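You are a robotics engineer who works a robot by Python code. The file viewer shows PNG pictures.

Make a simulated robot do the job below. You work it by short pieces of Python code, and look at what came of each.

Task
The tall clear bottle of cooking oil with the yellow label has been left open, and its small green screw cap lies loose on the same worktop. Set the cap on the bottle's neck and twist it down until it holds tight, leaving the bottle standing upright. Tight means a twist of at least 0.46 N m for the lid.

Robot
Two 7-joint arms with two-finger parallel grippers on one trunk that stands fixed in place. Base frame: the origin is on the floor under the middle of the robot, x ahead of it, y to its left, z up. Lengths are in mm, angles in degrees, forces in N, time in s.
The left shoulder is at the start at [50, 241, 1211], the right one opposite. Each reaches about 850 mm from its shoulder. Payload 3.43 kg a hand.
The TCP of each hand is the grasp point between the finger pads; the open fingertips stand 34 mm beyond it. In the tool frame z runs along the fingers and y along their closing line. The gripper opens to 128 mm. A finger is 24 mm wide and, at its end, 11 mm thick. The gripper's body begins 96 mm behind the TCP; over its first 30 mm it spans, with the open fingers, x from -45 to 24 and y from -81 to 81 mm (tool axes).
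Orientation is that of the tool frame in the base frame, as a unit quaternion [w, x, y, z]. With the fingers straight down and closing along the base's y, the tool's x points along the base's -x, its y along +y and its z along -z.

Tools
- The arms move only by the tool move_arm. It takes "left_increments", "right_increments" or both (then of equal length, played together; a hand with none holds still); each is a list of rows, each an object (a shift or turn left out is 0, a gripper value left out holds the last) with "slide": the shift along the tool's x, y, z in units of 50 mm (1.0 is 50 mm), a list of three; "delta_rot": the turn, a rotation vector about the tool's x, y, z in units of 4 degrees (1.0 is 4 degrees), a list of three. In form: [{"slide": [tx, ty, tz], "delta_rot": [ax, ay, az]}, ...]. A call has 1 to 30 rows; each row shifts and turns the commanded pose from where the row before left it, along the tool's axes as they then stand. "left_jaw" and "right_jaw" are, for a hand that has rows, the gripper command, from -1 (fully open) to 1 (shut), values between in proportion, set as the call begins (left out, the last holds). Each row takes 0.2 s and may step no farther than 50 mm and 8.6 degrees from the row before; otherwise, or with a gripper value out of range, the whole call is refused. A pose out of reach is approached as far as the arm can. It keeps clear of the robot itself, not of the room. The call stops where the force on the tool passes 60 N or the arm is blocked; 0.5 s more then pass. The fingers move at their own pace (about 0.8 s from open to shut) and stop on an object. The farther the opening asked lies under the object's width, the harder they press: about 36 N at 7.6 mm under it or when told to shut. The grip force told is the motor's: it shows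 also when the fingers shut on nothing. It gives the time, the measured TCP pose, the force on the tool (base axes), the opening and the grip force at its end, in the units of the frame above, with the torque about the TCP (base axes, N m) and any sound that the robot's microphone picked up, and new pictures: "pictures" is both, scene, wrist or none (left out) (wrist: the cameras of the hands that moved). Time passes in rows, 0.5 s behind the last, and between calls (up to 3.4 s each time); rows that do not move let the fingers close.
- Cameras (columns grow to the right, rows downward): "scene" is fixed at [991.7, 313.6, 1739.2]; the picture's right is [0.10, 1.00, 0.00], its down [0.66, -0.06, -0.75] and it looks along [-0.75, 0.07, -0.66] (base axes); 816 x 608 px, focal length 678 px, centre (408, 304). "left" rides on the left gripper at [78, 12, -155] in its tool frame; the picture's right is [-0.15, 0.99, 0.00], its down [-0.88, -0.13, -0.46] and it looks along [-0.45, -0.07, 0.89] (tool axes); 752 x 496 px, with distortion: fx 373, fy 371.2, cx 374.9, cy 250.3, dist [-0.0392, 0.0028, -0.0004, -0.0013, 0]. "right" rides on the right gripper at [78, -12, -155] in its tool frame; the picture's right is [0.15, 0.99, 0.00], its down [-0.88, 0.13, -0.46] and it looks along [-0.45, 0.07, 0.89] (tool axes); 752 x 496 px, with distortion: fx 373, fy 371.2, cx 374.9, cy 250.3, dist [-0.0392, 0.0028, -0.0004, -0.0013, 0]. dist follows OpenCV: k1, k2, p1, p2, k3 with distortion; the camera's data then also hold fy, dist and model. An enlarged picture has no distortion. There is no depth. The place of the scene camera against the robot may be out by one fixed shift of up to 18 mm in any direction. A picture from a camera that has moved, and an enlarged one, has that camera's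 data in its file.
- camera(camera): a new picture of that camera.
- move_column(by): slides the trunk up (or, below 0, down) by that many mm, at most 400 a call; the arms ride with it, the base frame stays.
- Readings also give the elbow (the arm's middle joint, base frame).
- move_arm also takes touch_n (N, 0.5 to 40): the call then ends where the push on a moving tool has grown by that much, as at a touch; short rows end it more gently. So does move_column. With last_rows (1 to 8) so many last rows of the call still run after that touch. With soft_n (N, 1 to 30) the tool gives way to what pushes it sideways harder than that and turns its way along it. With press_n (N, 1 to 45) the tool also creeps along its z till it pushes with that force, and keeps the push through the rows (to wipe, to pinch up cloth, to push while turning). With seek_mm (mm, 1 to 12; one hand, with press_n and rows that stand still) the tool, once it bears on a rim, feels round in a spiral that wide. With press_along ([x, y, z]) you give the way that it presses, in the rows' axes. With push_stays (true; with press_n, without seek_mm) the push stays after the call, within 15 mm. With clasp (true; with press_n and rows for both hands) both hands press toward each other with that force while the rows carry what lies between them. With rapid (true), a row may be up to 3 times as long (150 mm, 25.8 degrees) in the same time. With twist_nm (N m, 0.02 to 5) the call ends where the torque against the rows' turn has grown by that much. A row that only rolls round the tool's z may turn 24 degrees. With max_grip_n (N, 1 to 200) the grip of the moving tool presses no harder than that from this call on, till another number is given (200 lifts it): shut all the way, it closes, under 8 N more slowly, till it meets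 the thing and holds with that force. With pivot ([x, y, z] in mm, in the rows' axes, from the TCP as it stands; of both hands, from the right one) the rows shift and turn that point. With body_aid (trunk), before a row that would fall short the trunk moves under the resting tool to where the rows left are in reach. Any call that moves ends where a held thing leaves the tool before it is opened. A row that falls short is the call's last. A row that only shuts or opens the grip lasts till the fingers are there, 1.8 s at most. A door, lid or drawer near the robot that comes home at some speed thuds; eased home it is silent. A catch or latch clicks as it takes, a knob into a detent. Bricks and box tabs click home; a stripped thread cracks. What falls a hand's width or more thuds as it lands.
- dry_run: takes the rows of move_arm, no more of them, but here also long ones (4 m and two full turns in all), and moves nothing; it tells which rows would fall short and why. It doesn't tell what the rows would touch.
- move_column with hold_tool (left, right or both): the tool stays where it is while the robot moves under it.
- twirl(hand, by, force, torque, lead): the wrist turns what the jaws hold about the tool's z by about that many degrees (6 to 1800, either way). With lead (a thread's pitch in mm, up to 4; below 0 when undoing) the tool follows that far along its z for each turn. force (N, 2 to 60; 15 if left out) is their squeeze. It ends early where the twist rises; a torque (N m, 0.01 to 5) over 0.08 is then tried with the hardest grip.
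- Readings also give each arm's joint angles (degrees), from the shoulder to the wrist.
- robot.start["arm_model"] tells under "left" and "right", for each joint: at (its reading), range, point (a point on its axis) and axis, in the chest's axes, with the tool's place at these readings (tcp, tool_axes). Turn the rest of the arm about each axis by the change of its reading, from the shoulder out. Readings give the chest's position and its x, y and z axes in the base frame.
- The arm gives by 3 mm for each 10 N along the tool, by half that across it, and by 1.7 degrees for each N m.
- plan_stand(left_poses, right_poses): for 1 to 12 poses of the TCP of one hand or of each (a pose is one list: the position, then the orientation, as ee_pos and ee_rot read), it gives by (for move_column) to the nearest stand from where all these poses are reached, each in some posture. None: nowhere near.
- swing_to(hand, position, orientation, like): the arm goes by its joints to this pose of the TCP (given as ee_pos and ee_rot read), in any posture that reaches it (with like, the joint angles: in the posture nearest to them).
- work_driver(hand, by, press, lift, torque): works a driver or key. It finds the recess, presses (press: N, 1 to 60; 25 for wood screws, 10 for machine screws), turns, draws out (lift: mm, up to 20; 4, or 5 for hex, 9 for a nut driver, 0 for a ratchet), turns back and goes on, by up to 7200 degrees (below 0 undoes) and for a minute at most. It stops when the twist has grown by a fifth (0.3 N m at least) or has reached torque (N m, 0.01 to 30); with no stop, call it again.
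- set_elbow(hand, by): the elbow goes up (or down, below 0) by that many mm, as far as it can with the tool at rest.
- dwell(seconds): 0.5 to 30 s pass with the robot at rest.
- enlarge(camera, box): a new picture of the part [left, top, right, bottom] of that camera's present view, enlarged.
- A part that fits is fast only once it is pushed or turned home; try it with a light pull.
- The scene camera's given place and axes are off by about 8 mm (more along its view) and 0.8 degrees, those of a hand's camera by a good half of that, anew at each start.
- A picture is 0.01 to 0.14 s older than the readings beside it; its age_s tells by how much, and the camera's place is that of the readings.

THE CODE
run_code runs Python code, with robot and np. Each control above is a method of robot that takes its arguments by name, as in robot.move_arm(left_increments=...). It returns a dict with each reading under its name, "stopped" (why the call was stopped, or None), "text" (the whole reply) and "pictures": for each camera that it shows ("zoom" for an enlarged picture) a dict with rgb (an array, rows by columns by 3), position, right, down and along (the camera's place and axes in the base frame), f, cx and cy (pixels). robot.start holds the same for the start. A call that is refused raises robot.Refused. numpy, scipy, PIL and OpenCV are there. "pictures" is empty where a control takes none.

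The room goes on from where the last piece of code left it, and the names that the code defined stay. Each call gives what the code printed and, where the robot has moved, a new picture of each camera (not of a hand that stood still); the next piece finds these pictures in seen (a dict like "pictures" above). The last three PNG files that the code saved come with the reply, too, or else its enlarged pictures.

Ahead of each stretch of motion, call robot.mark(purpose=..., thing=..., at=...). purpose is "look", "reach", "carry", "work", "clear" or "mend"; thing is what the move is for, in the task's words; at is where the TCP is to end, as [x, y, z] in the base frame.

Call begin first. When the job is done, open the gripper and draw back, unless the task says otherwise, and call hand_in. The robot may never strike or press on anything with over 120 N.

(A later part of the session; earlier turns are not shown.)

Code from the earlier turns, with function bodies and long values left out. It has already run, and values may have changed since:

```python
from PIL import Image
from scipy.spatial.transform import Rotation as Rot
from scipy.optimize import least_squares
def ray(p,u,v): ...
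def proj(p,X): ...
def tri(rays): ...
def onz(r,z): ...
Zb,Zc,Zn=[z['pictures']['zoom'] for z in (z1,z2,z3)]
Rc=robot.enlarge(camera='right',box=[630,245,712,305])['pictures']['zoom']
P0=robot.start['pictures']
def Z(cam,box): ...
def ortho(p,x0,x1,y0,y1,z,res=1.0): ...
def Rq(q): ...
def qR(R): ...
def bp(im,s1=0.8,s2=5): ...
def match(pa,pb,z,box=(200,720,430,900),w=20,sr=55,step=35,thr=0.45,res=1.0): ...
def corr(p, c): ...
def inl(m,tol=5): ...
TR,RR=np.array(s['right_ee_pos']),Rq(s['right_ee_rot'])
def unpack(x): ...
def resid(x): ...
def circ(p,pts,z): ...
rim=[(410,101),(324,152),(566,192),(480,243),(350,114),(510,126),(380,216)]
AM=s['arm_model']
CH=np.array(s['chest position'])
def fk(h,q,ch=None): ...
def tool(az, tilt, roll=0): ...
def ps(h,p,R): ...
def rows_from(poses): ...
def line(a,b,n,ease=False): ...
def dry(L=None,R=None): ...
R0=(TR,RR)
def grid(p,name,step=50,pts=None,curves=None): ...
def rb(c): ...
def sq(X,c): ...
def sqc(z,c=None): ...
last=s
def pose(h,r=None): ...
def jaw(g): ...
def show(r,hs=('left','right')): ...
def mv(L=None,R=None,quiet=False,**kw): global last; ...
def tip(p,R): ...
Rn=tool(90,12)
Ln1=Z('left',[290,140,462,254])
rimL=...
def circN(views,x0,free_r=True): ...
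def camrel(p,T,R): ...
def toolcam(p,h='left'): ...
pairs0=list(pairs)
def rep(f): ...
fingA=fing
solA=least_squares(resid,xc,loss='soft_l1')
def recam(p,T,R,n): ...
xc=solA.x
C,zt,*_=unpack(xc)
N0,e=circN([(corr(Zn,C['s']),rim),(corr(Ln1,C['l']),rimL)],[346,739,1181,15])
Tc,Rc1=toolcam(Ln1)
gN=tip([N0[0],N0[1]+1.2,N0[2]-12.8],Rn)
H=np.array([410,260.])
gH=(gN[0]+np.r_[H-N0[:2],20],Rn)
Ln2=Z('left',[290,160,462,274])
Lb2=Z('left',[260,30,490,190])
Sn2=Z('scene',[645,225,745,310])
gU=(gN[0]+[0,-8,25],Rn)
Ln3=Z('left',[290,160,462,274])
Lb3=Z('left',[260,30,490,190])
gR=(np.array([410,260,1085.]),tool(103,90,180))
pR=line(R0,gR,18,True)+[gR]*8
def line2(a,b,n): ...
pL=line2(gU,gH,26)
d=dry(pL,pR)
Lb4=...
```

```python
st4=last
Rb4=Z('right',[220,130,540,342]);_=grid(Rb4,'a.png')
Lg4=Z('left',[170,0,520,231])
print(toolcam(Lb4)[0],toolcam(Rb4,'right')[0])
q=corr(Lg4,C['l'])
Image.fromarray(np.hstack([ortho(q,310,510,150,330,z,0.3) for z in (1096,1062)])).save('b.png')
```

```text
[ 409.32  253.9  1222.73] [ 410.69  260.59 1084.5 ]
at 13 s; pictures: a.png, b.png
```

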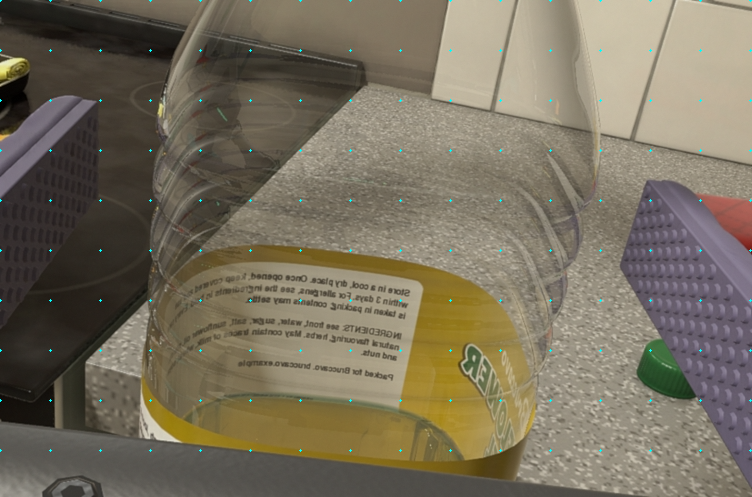

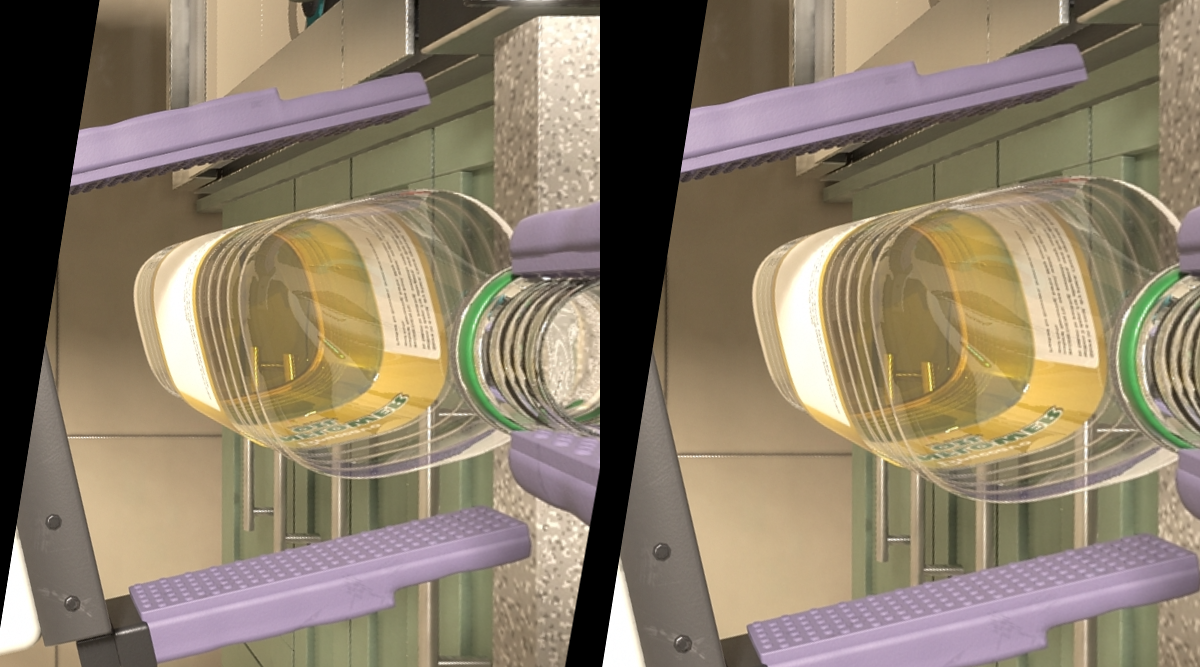

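```python
robot.mark(purpose='reach',thing='bottle of cooking oil',at=[float(a) for a in gR[0]])
gR2=(gR[0]+[-1,0,0],gR[1])
r=mv(R=[gR]+[gR2]*6,right_jaw=1,max_grip_n=28);gR=gR2
Lb5=Z('left',[260,30,490,190]);Ln5=Z('left',[290,160,462,274]);Rb5=Z('right',[220,130,540,342])
Image.fromarray(np.vstack([np.hstack([Rb4['rgb'],Rb5['rgb']]),np.hstack([Lb4['rgb'],Lb5['rgb']])])).save('a.png')
```

```text
t 14.6 stopped None chest [-1.3, 0.1, 1211.7]
left [ 409.5  252.9 1224.6] z [0.0033, 0.2053, -0.9787] x [-0.004, -0.979, -0.205] F [1.4, 0.2, -3.4] M [-0.01, -0.09, 0.0] gap 29.2 29.5 q [-27.9, 145.5, 50.8, 96.8, -51.4, 98.5, -46.4] el [187.2, 405.2, 1439.6]
right [ 408.9  260.8 1085.4] z [-0.2255, 0.9742, -0.0029] x [0.001, 0.003, 1.0] F [-0.5, 0.2, 0.0] M [0.02, 0.03, -0.02] gap 79.2 0.5 q [60.3, 2.3, -71.7, 74.5, 138.3, -38.2, 100.6] el [323.2, -234.2, 1061.0]
right joints allow a turn about the tool's z of [80.0, -280.0]
at 15 s; pictures: scene, right, a.png
```

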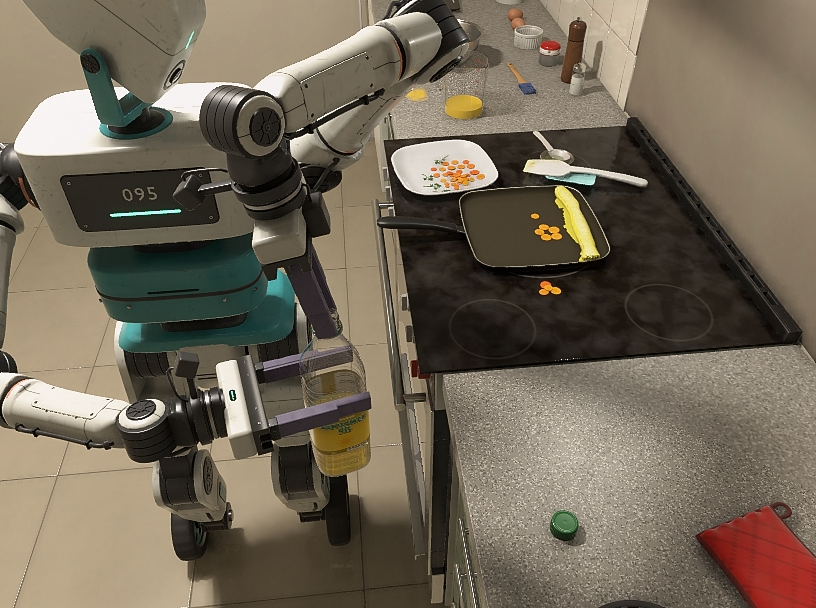

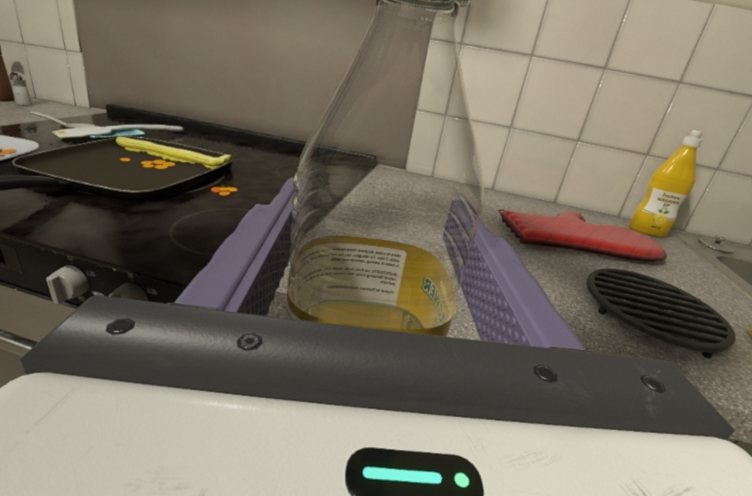

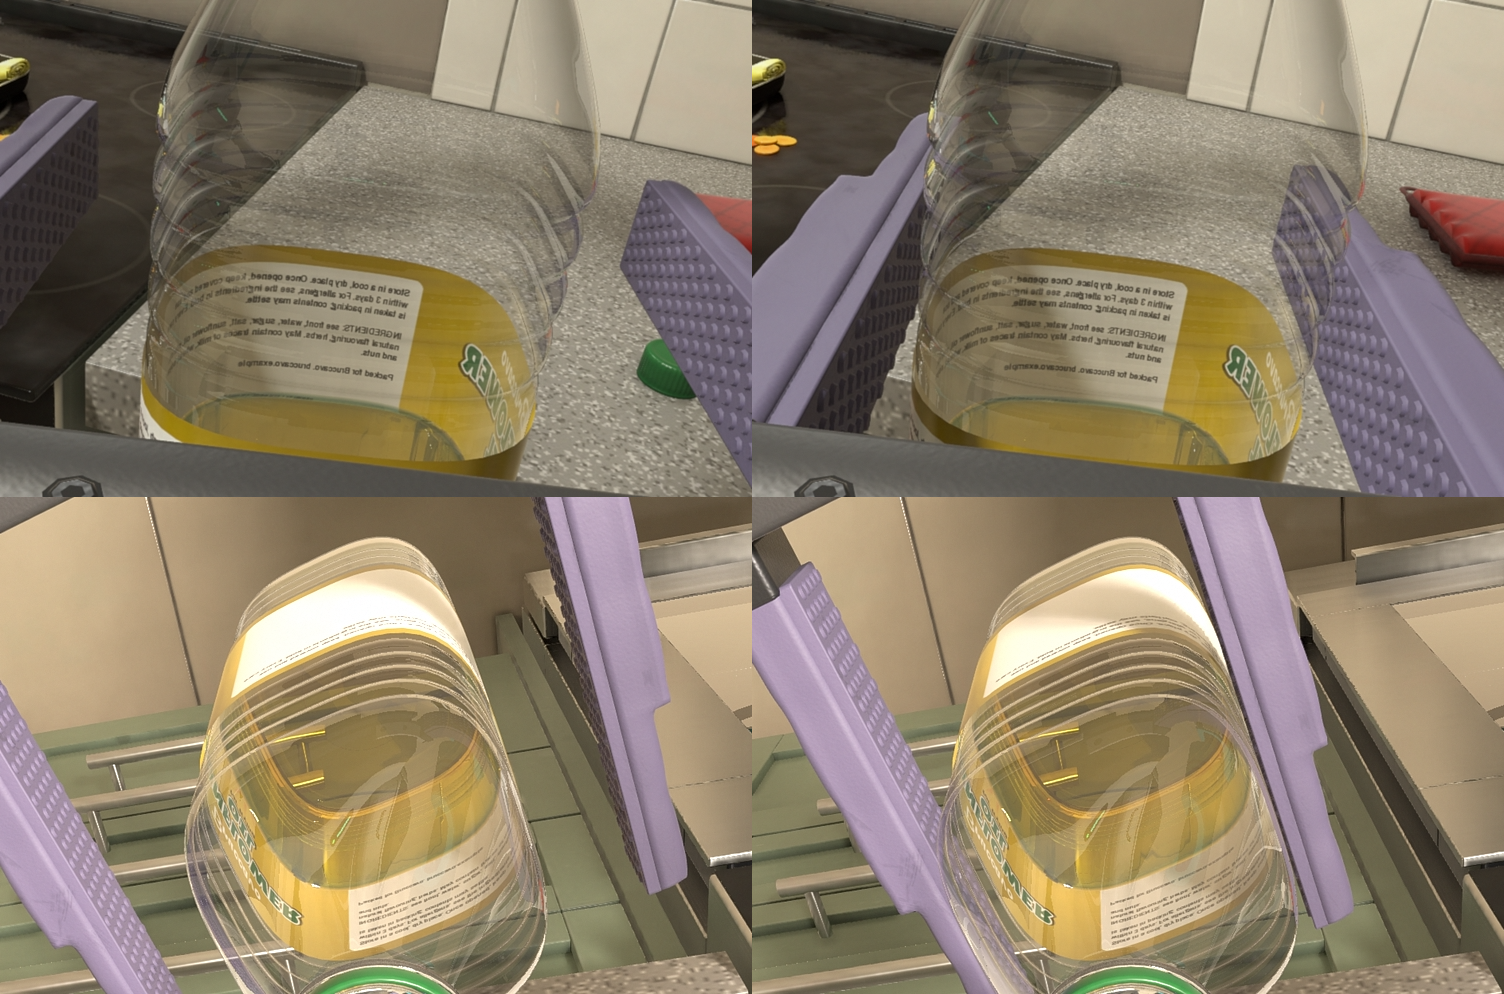

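```python
last=robot.dwell(seconds=0.5);show(last)
```

```text
t 15.2 stopped None chest [-1.3, 0.1, 1211.7]
left [ 409.4  253.  1224.4] z [0.003, 0.2053, -0.9787] x [-0.001, -0.979, -0.205] F [1.0, 0.9, -3.5] M [0.02, -0.13, -0.04] gap 28.2 27.3 q [-27.8, 145.4, 50.7, 97.0, -51.5, 98.4, -46.3] el [184.4, 402.6, 1440.1]
right [ 408.7  261.  1085.2] z [-0.2275, 0.9738, -0.0013] x [-0.003, 0.001, 1.0] F [-1.8, -0.5, 0.4] M [0.01, -0.04, 0.0] gap 75.2 24.4 q [60.2, 2.2, -71.7, 74.4, 138.2, -38.3, 100.4] el [323.2, -234.2, 1061.0]
at 15 s; pictures: scene, right
```

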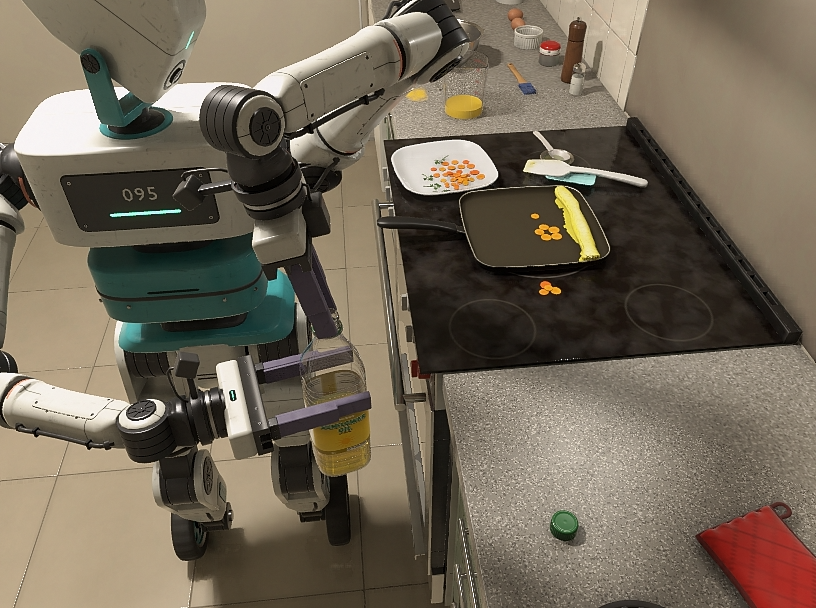

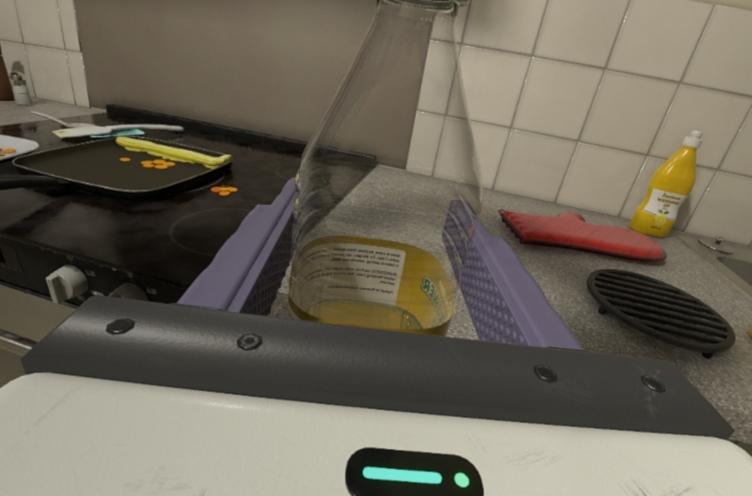

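```python
from math import comb
def ez(t,k=0.65): return (1-k)*t+k*(3*t**2-2*t**3)
def bez(P,t):
    P=np.array(P,float);n=len(P)-1
    return sum(comb(n,i)*t**i*(1-t)**(n-i)*P[i] for i in range(n+1))
Ln6=Z('left',[290,160,462,274]);Lb6=Z('left',[260,30,490,190]);R6=robot.camera(camera='right')['pictures']['right']
cap,e=tri([ray(corr(Zc,C['s']),410,272),ray(corr(Rc,C['r']),401,279)]);print(cap,e)
t0=gH[0]+34*Rn.apply([0,0,1])
up=[tip(t0+[0,0,h],Rn) for h in (0,0,0,0,6,18)]
P=[t0+[0,0,18],t0+[5,15,85],[cap[0]-10,cap[1]-20,1200],[cap[0],cap[1],942]]
path=up+[tip(bez(P,k),tool(90+105*k,12*(1-k))) for k in ez(np.linspace(0,1,17),0.4)[1:]]
print(max(np.linalg.norm(a['slide']) for a in rows_from(path)),max(4*np.linalg.norm(a['delta_rot']) for a in rows_from(path)))
gC0=path[-1]
d=dry(path+[tip([cap[0],cap[1],911],gC0[1])]);print(d)
if 'every row' in d:
    robot.mark(purpose='reach',thing='green screw cap',at=[float(cap[0]),float(cap[1]),946.])
    r=mv(path,left_jaw=jaw(60))
```

```text
[550.19 550.89 926.33] [np.float64(0.01713580720312969), np.float64(0.017135807203013095)]
0.8514968638685825 7.905540585682221
left hand would fall short: row 22 (row 22: joint 1, 2 at its end (1 is at the shoulder); short by 20.0 mm and 0.0 degrees; another posture of the arm reaches the last pose; with body_aid the robot looks for a place from which the rows are in reach)
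at 15 s; pictures: scene, 107_zoom.png, 108_zoom.png
```

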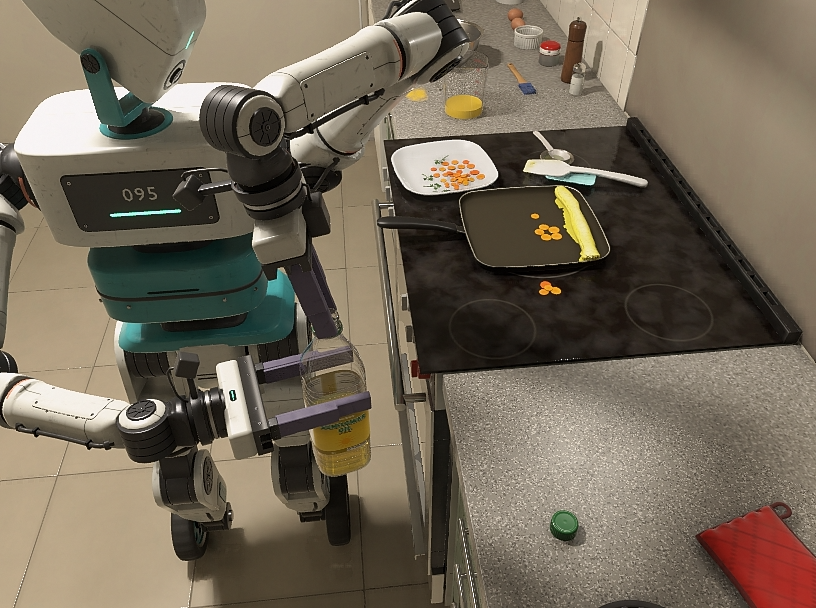

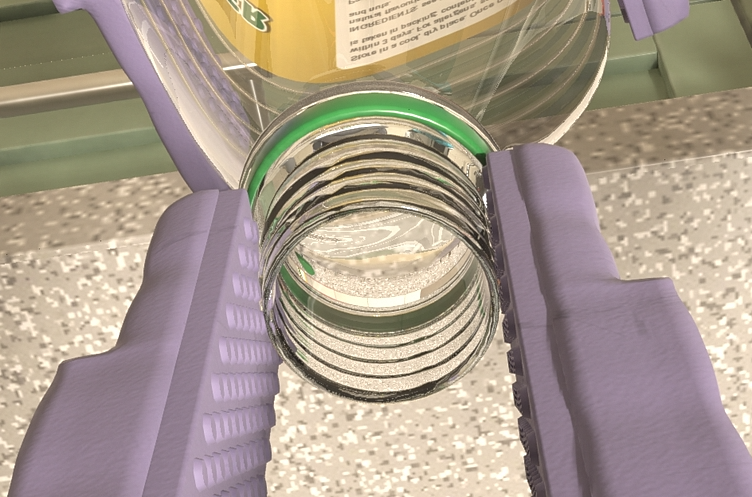

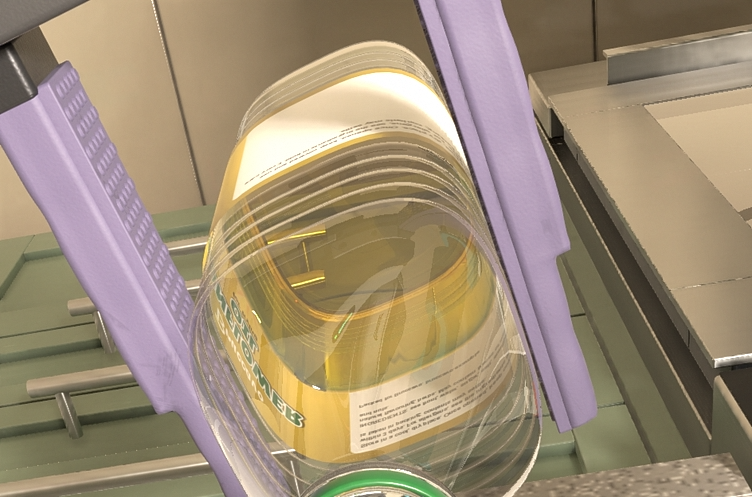

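```python
from scipy.optimize import minimize
def margin(h,p,R,q0,ch):
    rg=np.array(AM[h]['range'])
    def eq(x):
        T,M,_=fk(h,x[:7],ch);return np.r_[(T-p)/5,(R.inv()*Rot.from_matrix(M)).as_rotvec(degrees=True)]
    r=minimize(lambda x:-x[7],np.r_[q0,0],constraints=[{'type':'eq','fun':eq},{'type':'ineq','fun':lambda x:np.r_[x[:7]-rg[:,0]-x[7],rg[:,1]-x[:7]-x[7]]}],method='SLSQP',options={'maxiter':200})
    return r.x.round(1),round(float(np.abs(eq(r.x)).max()),2)
for dz in (0,40,80,120,160,200):
    print(dz,margin('left',np.array([550,551,945.]),tool(195,0),[-60,143,50,35,-20,80,0],CH-[0,0,dz]))
print('other',margin('left',np.array([550,551,945.]),tool(195,0),[100,40,-130,35,-20,80,0],CH),margin('left',np.array([550,551,945.]),tool(195,0),[100,40,130,35,-20,80,0],CH))
```

```text
0 (array([-71.6, 146.4,   0. ,  37.6, -10.9,  68.3, -13.2,  -5.6]), 0.0)
40 (array([-66.7, 146.3,   0. ,  38.1, -13.4,  72.1, -12.3,  -0.7]), 0.0)
80 (array([-63.3, 144.3,   7.3,  36.6, -22.5,  77.5,  -9.7,   2.7]), 0.0)
120 (array([-61.6, 142.6,  16.5,  32.9, -31.9,  84.4,  -7.9,   4.4]), 0.0)
160 (array([-62.1, 143.1,  24.4,  25.7, -38.4,  92.2,  -8.5,   3.9]), 0.0)
200 (array([-6.90e+01,  1.46e+02,  5.77e+01,  7.50e+00, -6.76e+01,  1.04e+02, -1.31e+01, -9.02e+14]), 0.37)
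other (array([  94.9,   49.1, -113. ,   37.6,  -72.6,   81. ,    1.5,   34. ]), 0.0) (array([ 94.5,  14.7, 111.8,  37.6,  68.9,  79.8, -34.5,  35.2]), 0.0)
at 15 s; pictures: none, as the robot has not moved
```

```python
P=[t0+[0,0,18],t0+[5,15,75],[cap[0]-25,cap[1]-40,1200],[cap[0],cap[1],1041]]
path=up+[tip(bez(P,k),tool(90+105*k,12*(1-k))) for k in ez(np.linspace(0,1,17),0.4)[1:]]
gC0=path[-1]
d=dry(path+[tip([cap[0],cap[1],1011],gC0[1])]);print(d)
if 'every row' in d:
    robot.mark(purpose='reach',thing='green screw cap',at=[float(cap[0]),float(cap[1]),946.])
    r=mv(path,left_jaw=jaw(60))
    if r['stopped'] is None and r['right_finger_gap']>70:
        last=robot.move_column(by=-100);show(last)
```

```text
every row is in reach
t 20.7 stopped None chest [-1.4, 0.1, 1211.8]
left [ 549.2  550.3 1076.4] z [-0.004, -0.0005, -1.0] x [0.966, 0.26, -0.004] F [-0.4, 0.0, 0.5] M [0.02, -0.04, 0.01] gap 60.4 0.0 q [-61.8, 138.9, 31.1, 33.9, -46.2, 88.2, -4.3] el [271.4, 436.4, 1310.3]
right [ 409.2  261.6 1082.9] z [-0.2264, 0.974, 0.0] x [0.0, 0.0, 1.0] F [-0.8, 0.7, 0.0] M [0.04, -0.01, -0.01] gap 76.7 28.7 q [60.1, 2.1, -71.6, 74.1, 138.3, -38.5, 100.3] el [322.8, -232.1, 1060.9]
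left joints allow a turn about the tool's z of [170.0, -180.0]
t 22.5 stopped None chest [1.5, -0.4, 1109.9]
left [548.9 549.4 979.4] z [-0.0022, 0.0017, -1.0] x [0.967, 0.256, -0.002] F [-0.2, -0.2, -0.2] M [-0.03, 0.01, 0.0] gap 60.4 0.0 q [-62.0, 138.4, 33.6, 34.0, -48.5, 88.7, -3.8] el [270.2, 438.5, 1206.6]
right [409.8 261.  984.9] z [-0.2255, 0.9742, -0.0011] x [-0.001, 0.001, 1.0] F [0.5, -0.2, 0.3] M [0.02, 0.0, -0.01] gap 76.7 28.8 q [60.4, 2.2, -71.9, 74.2, 138.7, -38.2, 100.1] el [321.6, -234.3, 963.6]
at 23 s; pictures: scene, right, left
```

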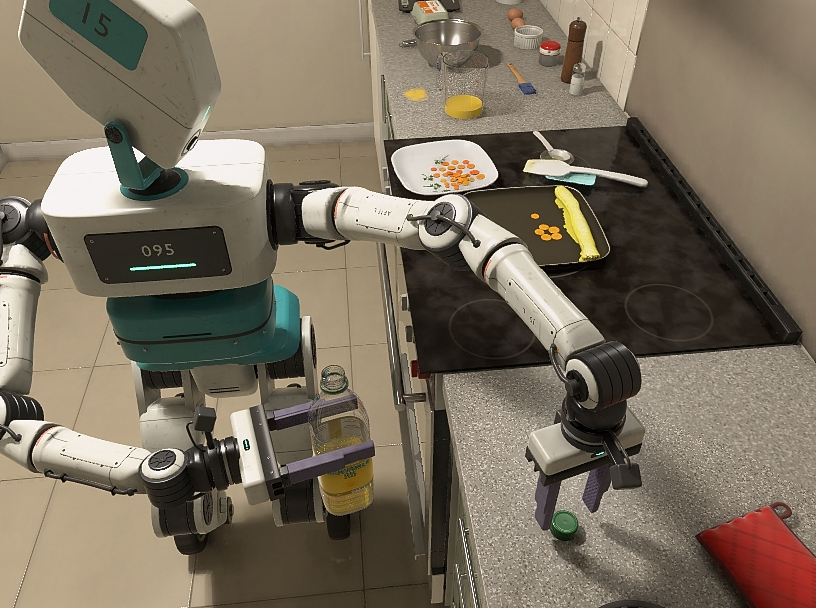

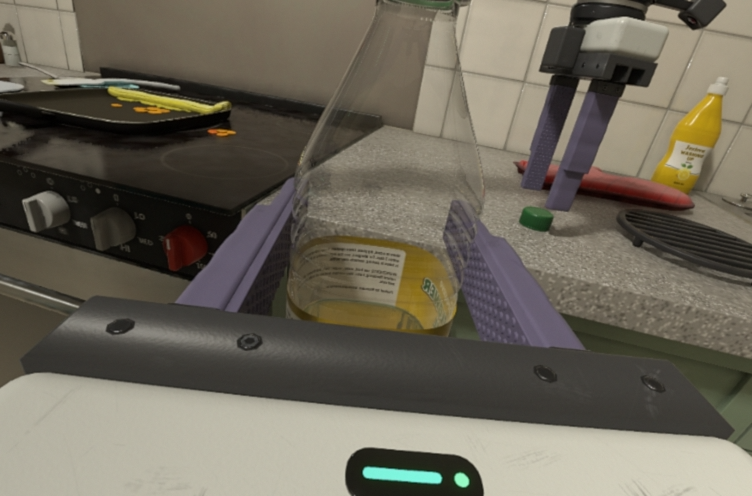

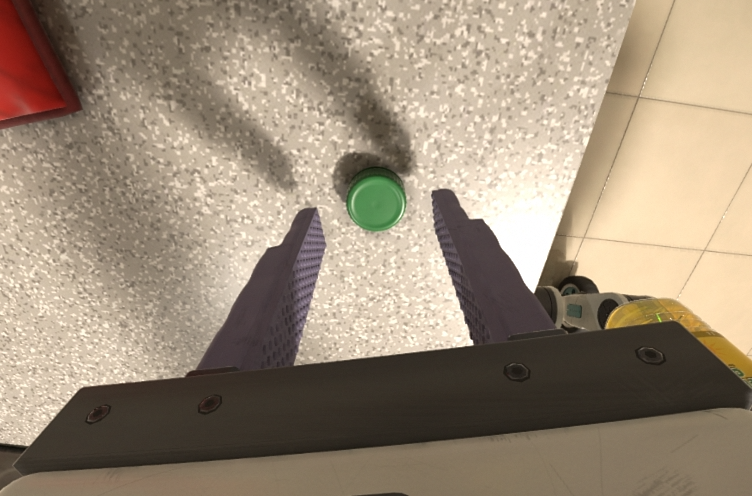

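```python
st7=last
Lc7=Z('left',[290,150,462,264]);Sc7=Z('scene',[515,475,625,555]);Rc7=Z('right',[490,160,610,240])
Sn7=Z('scene',[295,350,375,410]);Sb7=Z('scene',[240,355,440,525])
_=grid(Lc7,'a.png');_=grid(Sc7,'b.png');_=grid(Rc7,'c.png')
print(toolcam(Lc7)[0])
```

```text
[547.36 549.49 978.96]
at 23 s; pictures: a.png, b.png, c.png
```

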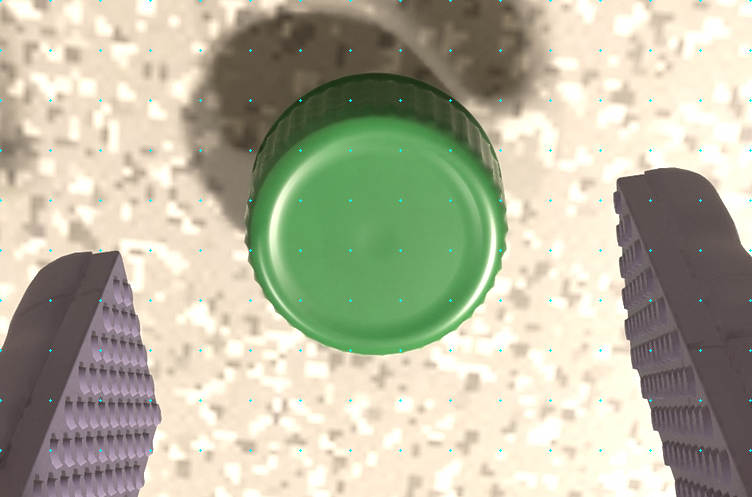

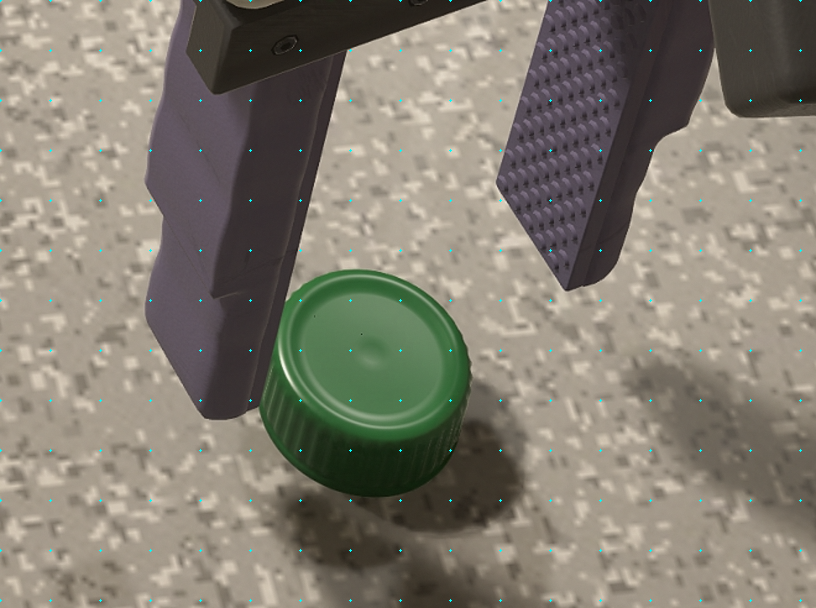

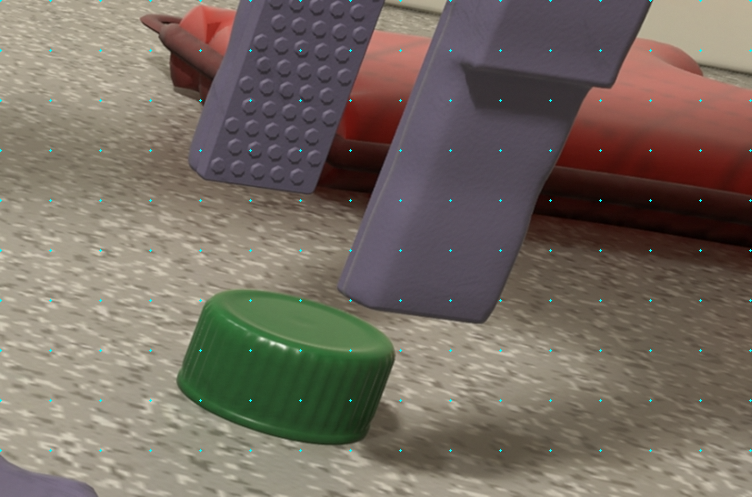

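```python
HW,TZ,DG=11.72,34.0,0.87
def anchor(p,pts3,uv):
    # shift the camera across its view so that known points fit
    def f(d): return (proj(corr(p,np.r_[d,0,0,0,0]),pts3)-uv).ravel()
    r=least_squares(f,[0.,0.]);print('anchor',r.x,r.fun.round(1))
    return corr(p,np.r_[r.x,0,0,0,0])
T7,R7=pose('left',st7)
def fp(T,R,gap,ss): return T+R.apply([[a*HW,b*(gap/2+DG),TZ] for a,b in ss])
ql=anchor(corr(Lc7,C['l']),fp(T7,R7,60.4,[(1,-1),(-1,-1),(1,1)]),np.array([(120,250),(160,420),(617,177)]))
qs=anchor(corr(Sc7,C['s']),fp(T7,R7,60.4,[(1,-1),(-1,-1),(1,1)]),np.array([(567,291),(496,182),(259,407)]))
qr=anchor(corr(Rc7,C['r']),fp(T7,R7,60.4,[(-1,-1),(1,-1),(-1,1)]),np.array([(205,180),(314,193),(337,293)]))
X,e=tri([ray(ql,376,237),ray(qs,372,352),ray(qr,304,321)]);print(X,e,R7.inv().apply(X-T7))
Xb,e=circN([(ql,[(375,73),(300,98),(262,143),(450,97),(492,150)]),(qs,[(261,415),(285,460),(330,489),(380,497),(430,478),(452,450)]),(qr,[(178,385),(200,408),(260,433),(330,444),(362,436)])],[550,550,908,17.5]);print(Xb,e,R7.inv().apply(Xb[:3]-T7))
_=grid(Sn7,'a.png');_=grid(Sb7,'b.png')
```

```text
anchor [ 0.02 -1.28] [-1.4  0.8 -1.5 -2.   2.8  1.1]
anchor [-0.29 -0.83] [-0.2 -0.3  0.2  0.3  0.  -0. ]
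anchor [ 0.71 -1.34] [-1.8 -0.5 -0.4  1.6  1.9 -0.9]
[550.88 550.2  928.79] [np.float64(0.4219211020964699), np.float64(0.26481190284087086), np.float64(0.3660180517009399)] [ 2.21 -0.15 50.61]
[550.39 550.13 911.23  18.36] 0.960471575972619 [ 1.75 -0.17 68.17]
at 23 s; pictures: a.png, b.png
```

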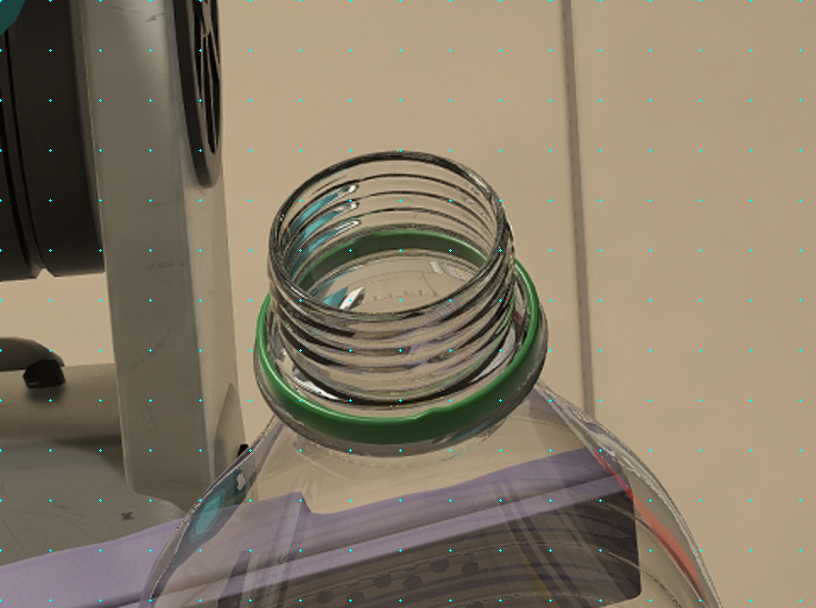

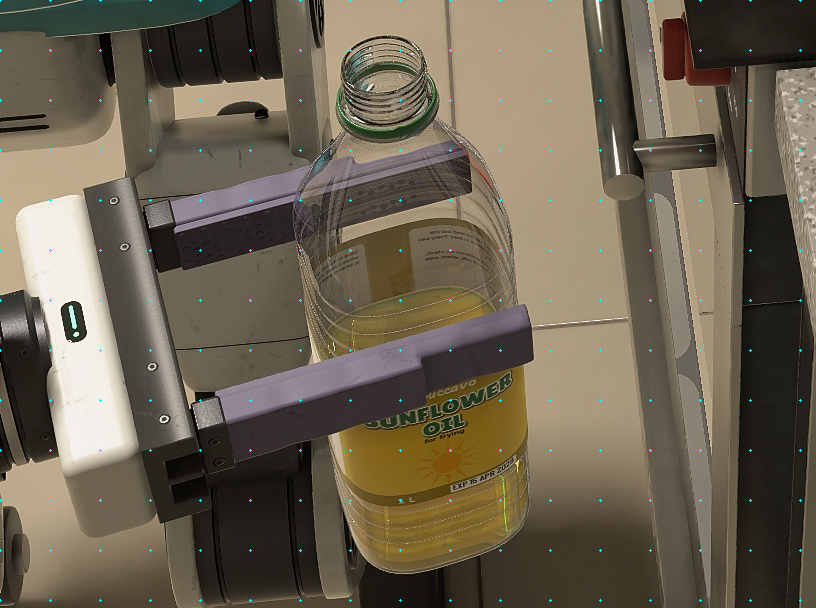

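```python
def step(h,d,n=3,**kw):
    # small shift given in the tool's axes
    I=Rot.identity();p=line((np.zeros(3),I),(np.array(d,float),I),n,True)
    return mv(**{'L' if h=='left' else 'R':p},**kw)
robot.mark(purpose='reach',thing='green screw cap',at=[551,550,948])
r=step('left',[2.0,-0.15,31],4)
Lc8=Z('left',[290,150,462,264]);Sc8=Z('scene',[515,485,625,565]);Rc8=Z('right',[480,175,600,255])
_=grid(Lc8,'a.png');_=grid(Sc8,'b.png');_=grid(Rc8,'c.png')
```

```text
t 23.6 stopped None chest [1.7, -0.3, 1109.9]
left [550.5 549.1 946. ] z [-0.004, -0.0005, -1.0] x [0.967, 0.256, -0.004] F [-0.1, 0.0, 0.1] M [0.03, -0.02, -0.02] gap 60.4 0.0 q [-64.7, 137.6, 33.3, 35.8, -47.8, 84.9, -3.2] el [273.0, 444.6, 1193.4]
right [408.3 261.9 984. ] z [-0.2283, 0.9736, -0.0042] x [-0.002, 0.004, 1.0] F [0.0, -0.6, -1.2] M [0.05, 0.01, 0.04] gap 76.7 28.8 q [60.3, 2.1, -71.9, 74.1, 138.7, -38.3, 100.0] el [321.6, -234.3, 963.6]
left joints allow a turn about the tool's z of [170.0, -180.0]
at 24 s; pictures: scene, right, left, a.png, b.png, c.png
```

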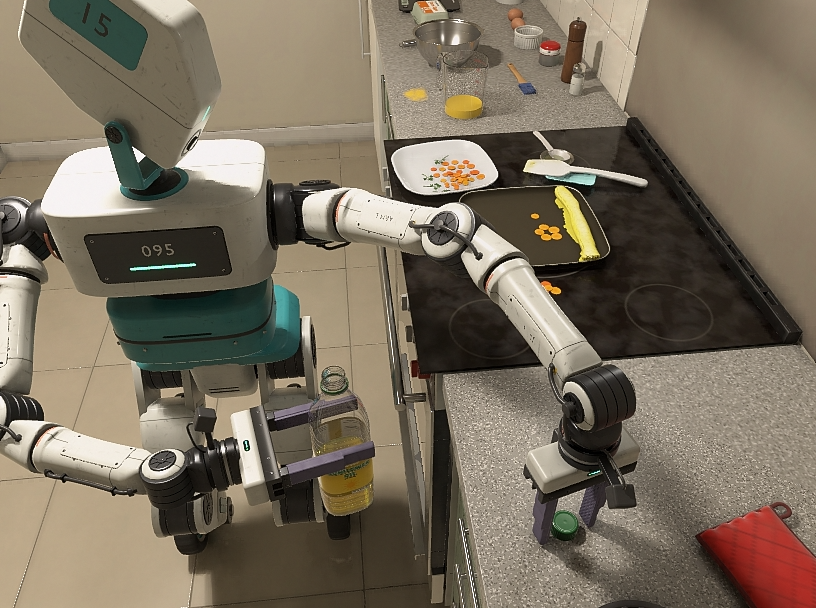

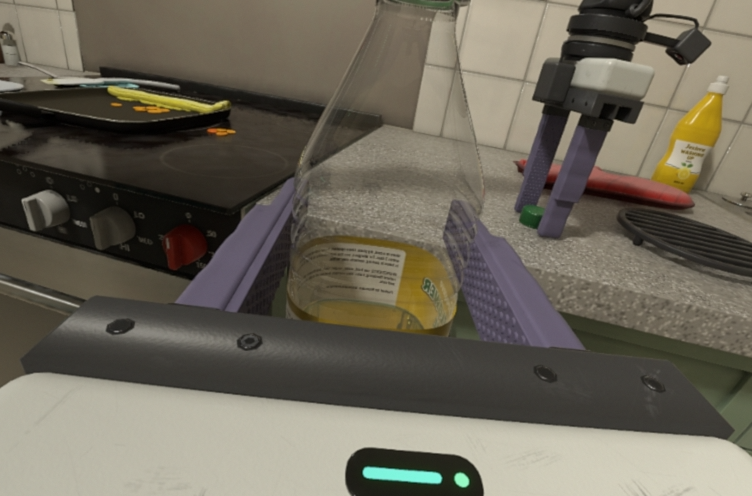

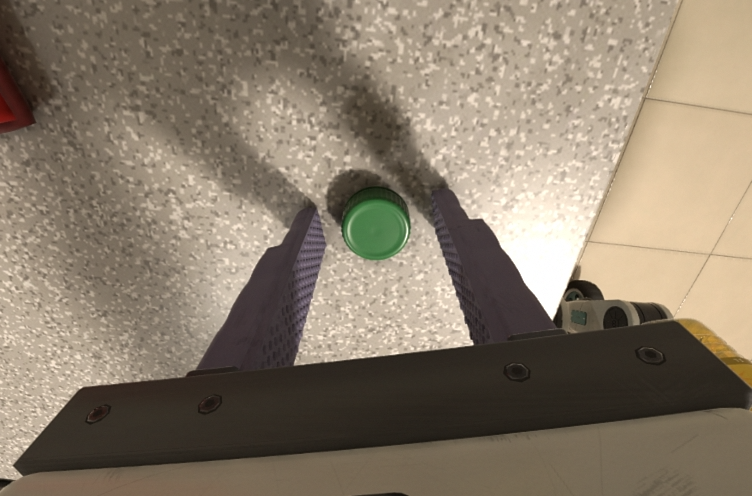

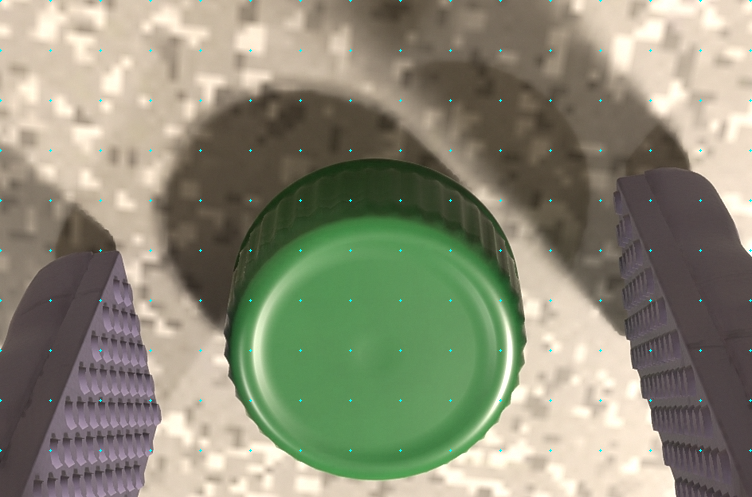

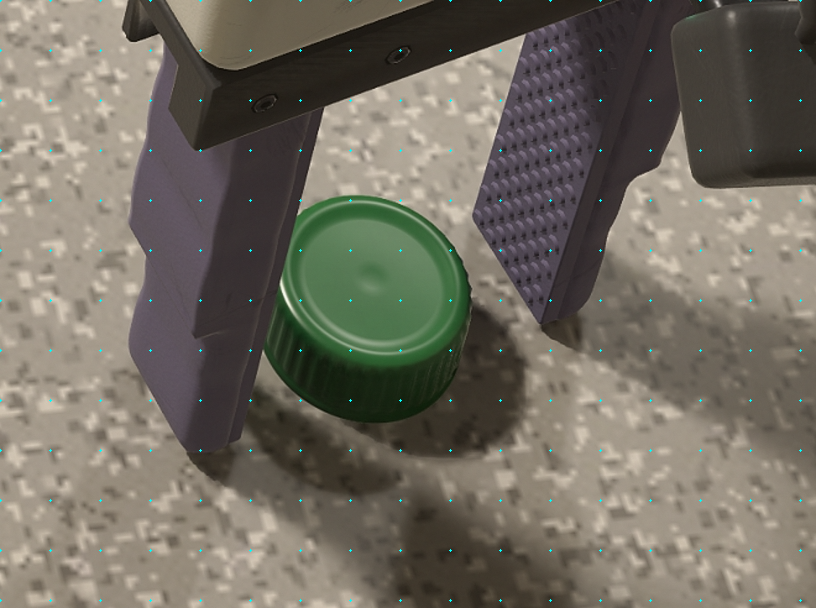

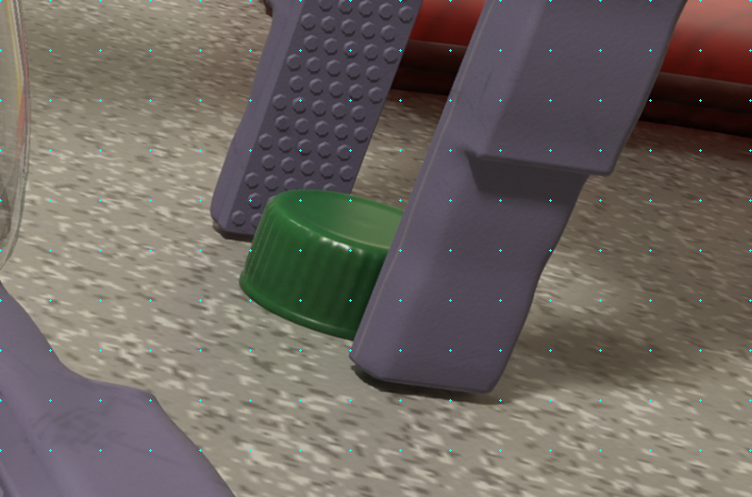

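```python
st8=last;T8,R8=pose('left',st8)
ql=anchor(corr(Lc8,C['l']),fp(T8,R8,60.4,[(1,-1),(-1,-1),(1,1)]),np.array([(120,250),(160,420),(617,177)]))
qs=anchor(corr(Sc8,C['s']),fp(T8,R8,60.4,[(1,-1),(-1,-1),(1,1)]),np.array([(540,324),(471,216),(239,439)]))
qr=anchor(corr(Rc8,C['r']),fp(T8,R8,60.4,[(-1,-1),(-1,1)]),np.array([(225,232),(348,357)]))
X,e=tri([ray(ql,376,350),ray(qs,372,278),ray(qr,*proj(Rc8,onz(ray(Rc7,304,321),926))[0])]);ct=R8.inv().apply(X-T8);print(X,e,ct)
if abs(ct[0])<1.0:
    I=Rot.identity();O=(np.zeros(3),I)
    r=mv([O,O],left_jaw=1)
```

```text
anchor [ 2.01 -0.07] [-0.9  0.7 -1.2 -2.4  1.9  1.5]
anchor [-0.98 -0.94] [-0.2 -0.   0.3 -0.  -0.1  0.1]
anchor [ 1.44 -0.58] [-1.2 -1.6  1.1  1.4]
[551.06 549.46 928.63] [np.float64(0.32161247763301043), np.float64(0.4654371944437126), np.float64(0.26771020292330694)] [ 0.71 -0.19 17.37]
t 25.1 stopped None chest [1.6, -0.4, 1109.9]
left [549.8 549.1 946.8] z [0.0022, -0.0017, -1.0] x [0.966, 0.258, 0.002] F [0.5, 0.1, 0.3] M [0.0, 0.03, 0.02] gap 35.8 30.7 q [-63.8, 137.0, 33.1, 37.3, -48.1, 84.2, -2.7] el [268.9, 447.3, 1199.2]
right [408.3 261.8 983.9] z [-0.2294, 0.9733, -0.0011] x [-0.001, 0.001, 1.0] F [-0.6, 0.7, 0.5] M [0.02, 0.02, 0.0] gap 76.7 27.8 q [60.3, 2.1, -71.9, 74.1, 138.7, -38.3, 100.0] el [318.7, -235.4, 962.6]
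left joints allow a turn about the tool's z of [170.0, -180.0]
at 25 s; pictures: scene, right, left
```

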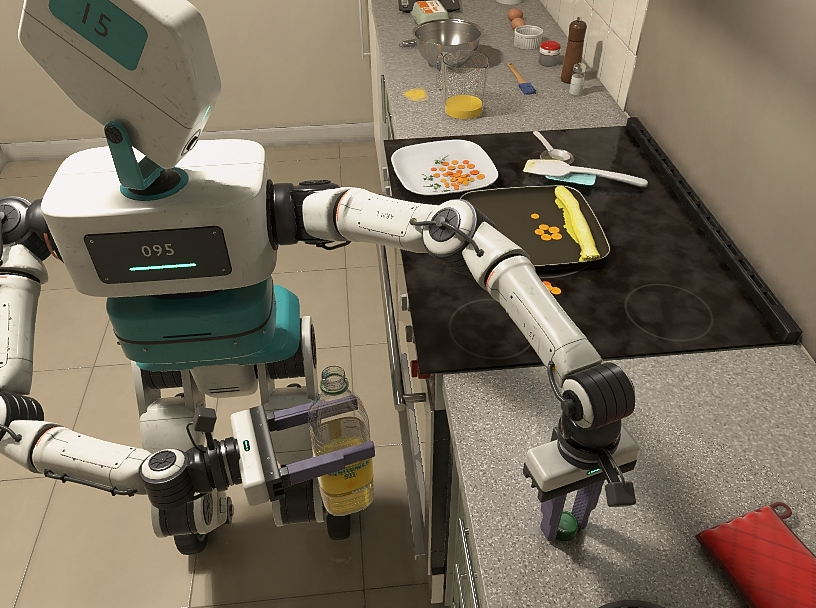

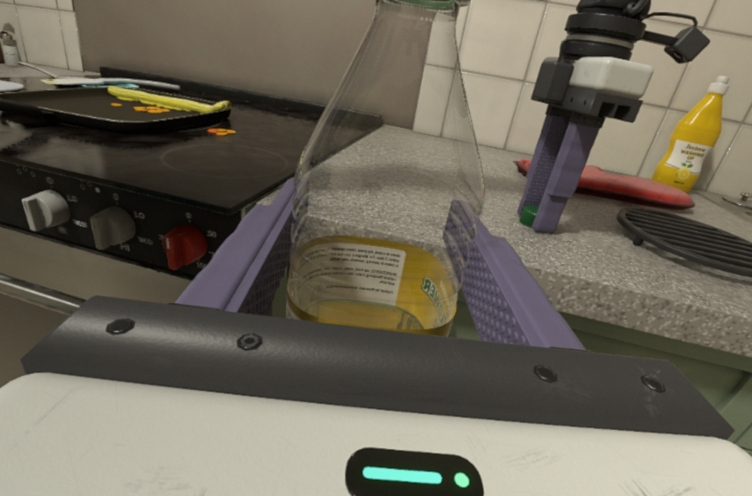

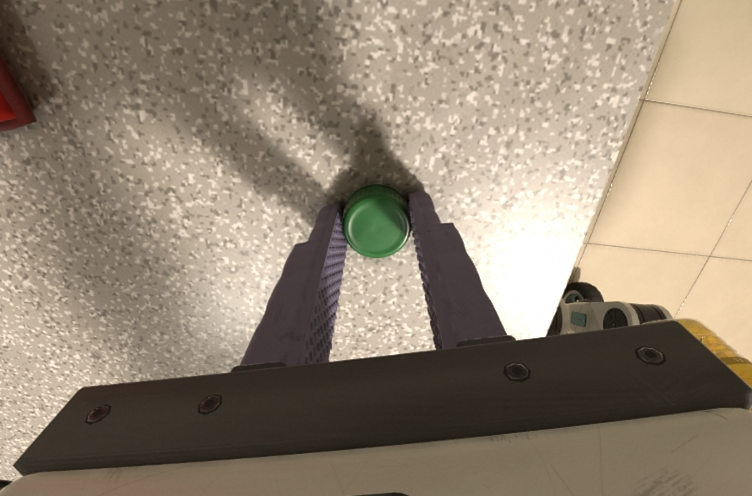

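```python
st9=last;T9,R9=pose('left',st9)
Lc9=Z('left',[290,150,462,264]);Sc9=Z('scene',[515,485,625,565])
for z in (1096,1100,1104): print(z,circ(corr(Sn7,C['s']),[(400,150),(330,166),(283,203),(270,243),(290,290),(340,316),(400,318),(460,299),(503,255),(505,210),(465,166)],z))
a=np.array([550.3,549.5,946.5]);b=np.array([409,262,1155.])
P=[a,a+[0,0,130],[500,450,1210],b+[10,20,40],b]
path=[(bez(P,k),tool(195+100*ez(k,0.5),0)) for k in ez(np.linspace(0,1,21),0.5)]
print(max(np.linalg.norm(a['slide']) for a in rows_from(path)),max(4*np.linalg.norm(a['delta_rot']) for a in rows_from(path)))
d=dry(path);print(d)
if 'every row' in d:
    robot.mark(purpose='carry',thing='green screw cap',at=[409,262,1128])
    r=mv(path)
    st10=last
    Lc10=Z('left',[290,150,462,264]);Sn10=Z('scene',[280,330,380,410]);Lb10=Z('left',[230,10,520,200])
    Image.fromarray(np.hstack([grid(Lc9,None),grid(Lc10,None)])).save('a.png');_=grid(Sn10,'b.png');_=grid(Sc9,'c.png')
```

```text
1096 (array([403.69, 259.23,  14.94]), np.float64(0.4378907737204223))
1100 (array([407.38, 259.48,  14.85]), np.float64(0.4352115997689072))
1104 (array([411.07, 259.72,  14.75]), np.float64(0.4325324257487395))
0.6402517988783141 7.772607129101596
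every row is in reach
t 29.4 stopped None chest [1.6, -0.4, 1109.8]
left [ 409.2  262.  1153.6] z [-0.0017, 0.0011, -1.0] x [-0.424, 0.906, 0.002] F [-0.3, 0.4, 0.4] M [-0.01, -0.04, 0.01] gap 35.8 30.5 q [-21.6, 142.4, 44.0, 91.4, -42.0, 96.5, 149.7] el [157.3, 421.3, 1341.9]
right [408.2 261.8 984.1] z [-0.2286, 0.9735, -0.0022] x [-0.002, 0.002, 1.0] F [0.0, -0.2, 0.1] M [0.0, -0.01, 0.03] gap 76.7 28.8 q [60.3, 2.1, -71.9, 74.1, 138.7, -38.3, 100.0] el [318.7, -235.4, 962.6]
left joints allow a turn about the tool's z of [330.0, -20.0]
at 29 s; pictures: scene, right, left, a.png, b.png, c.png
```

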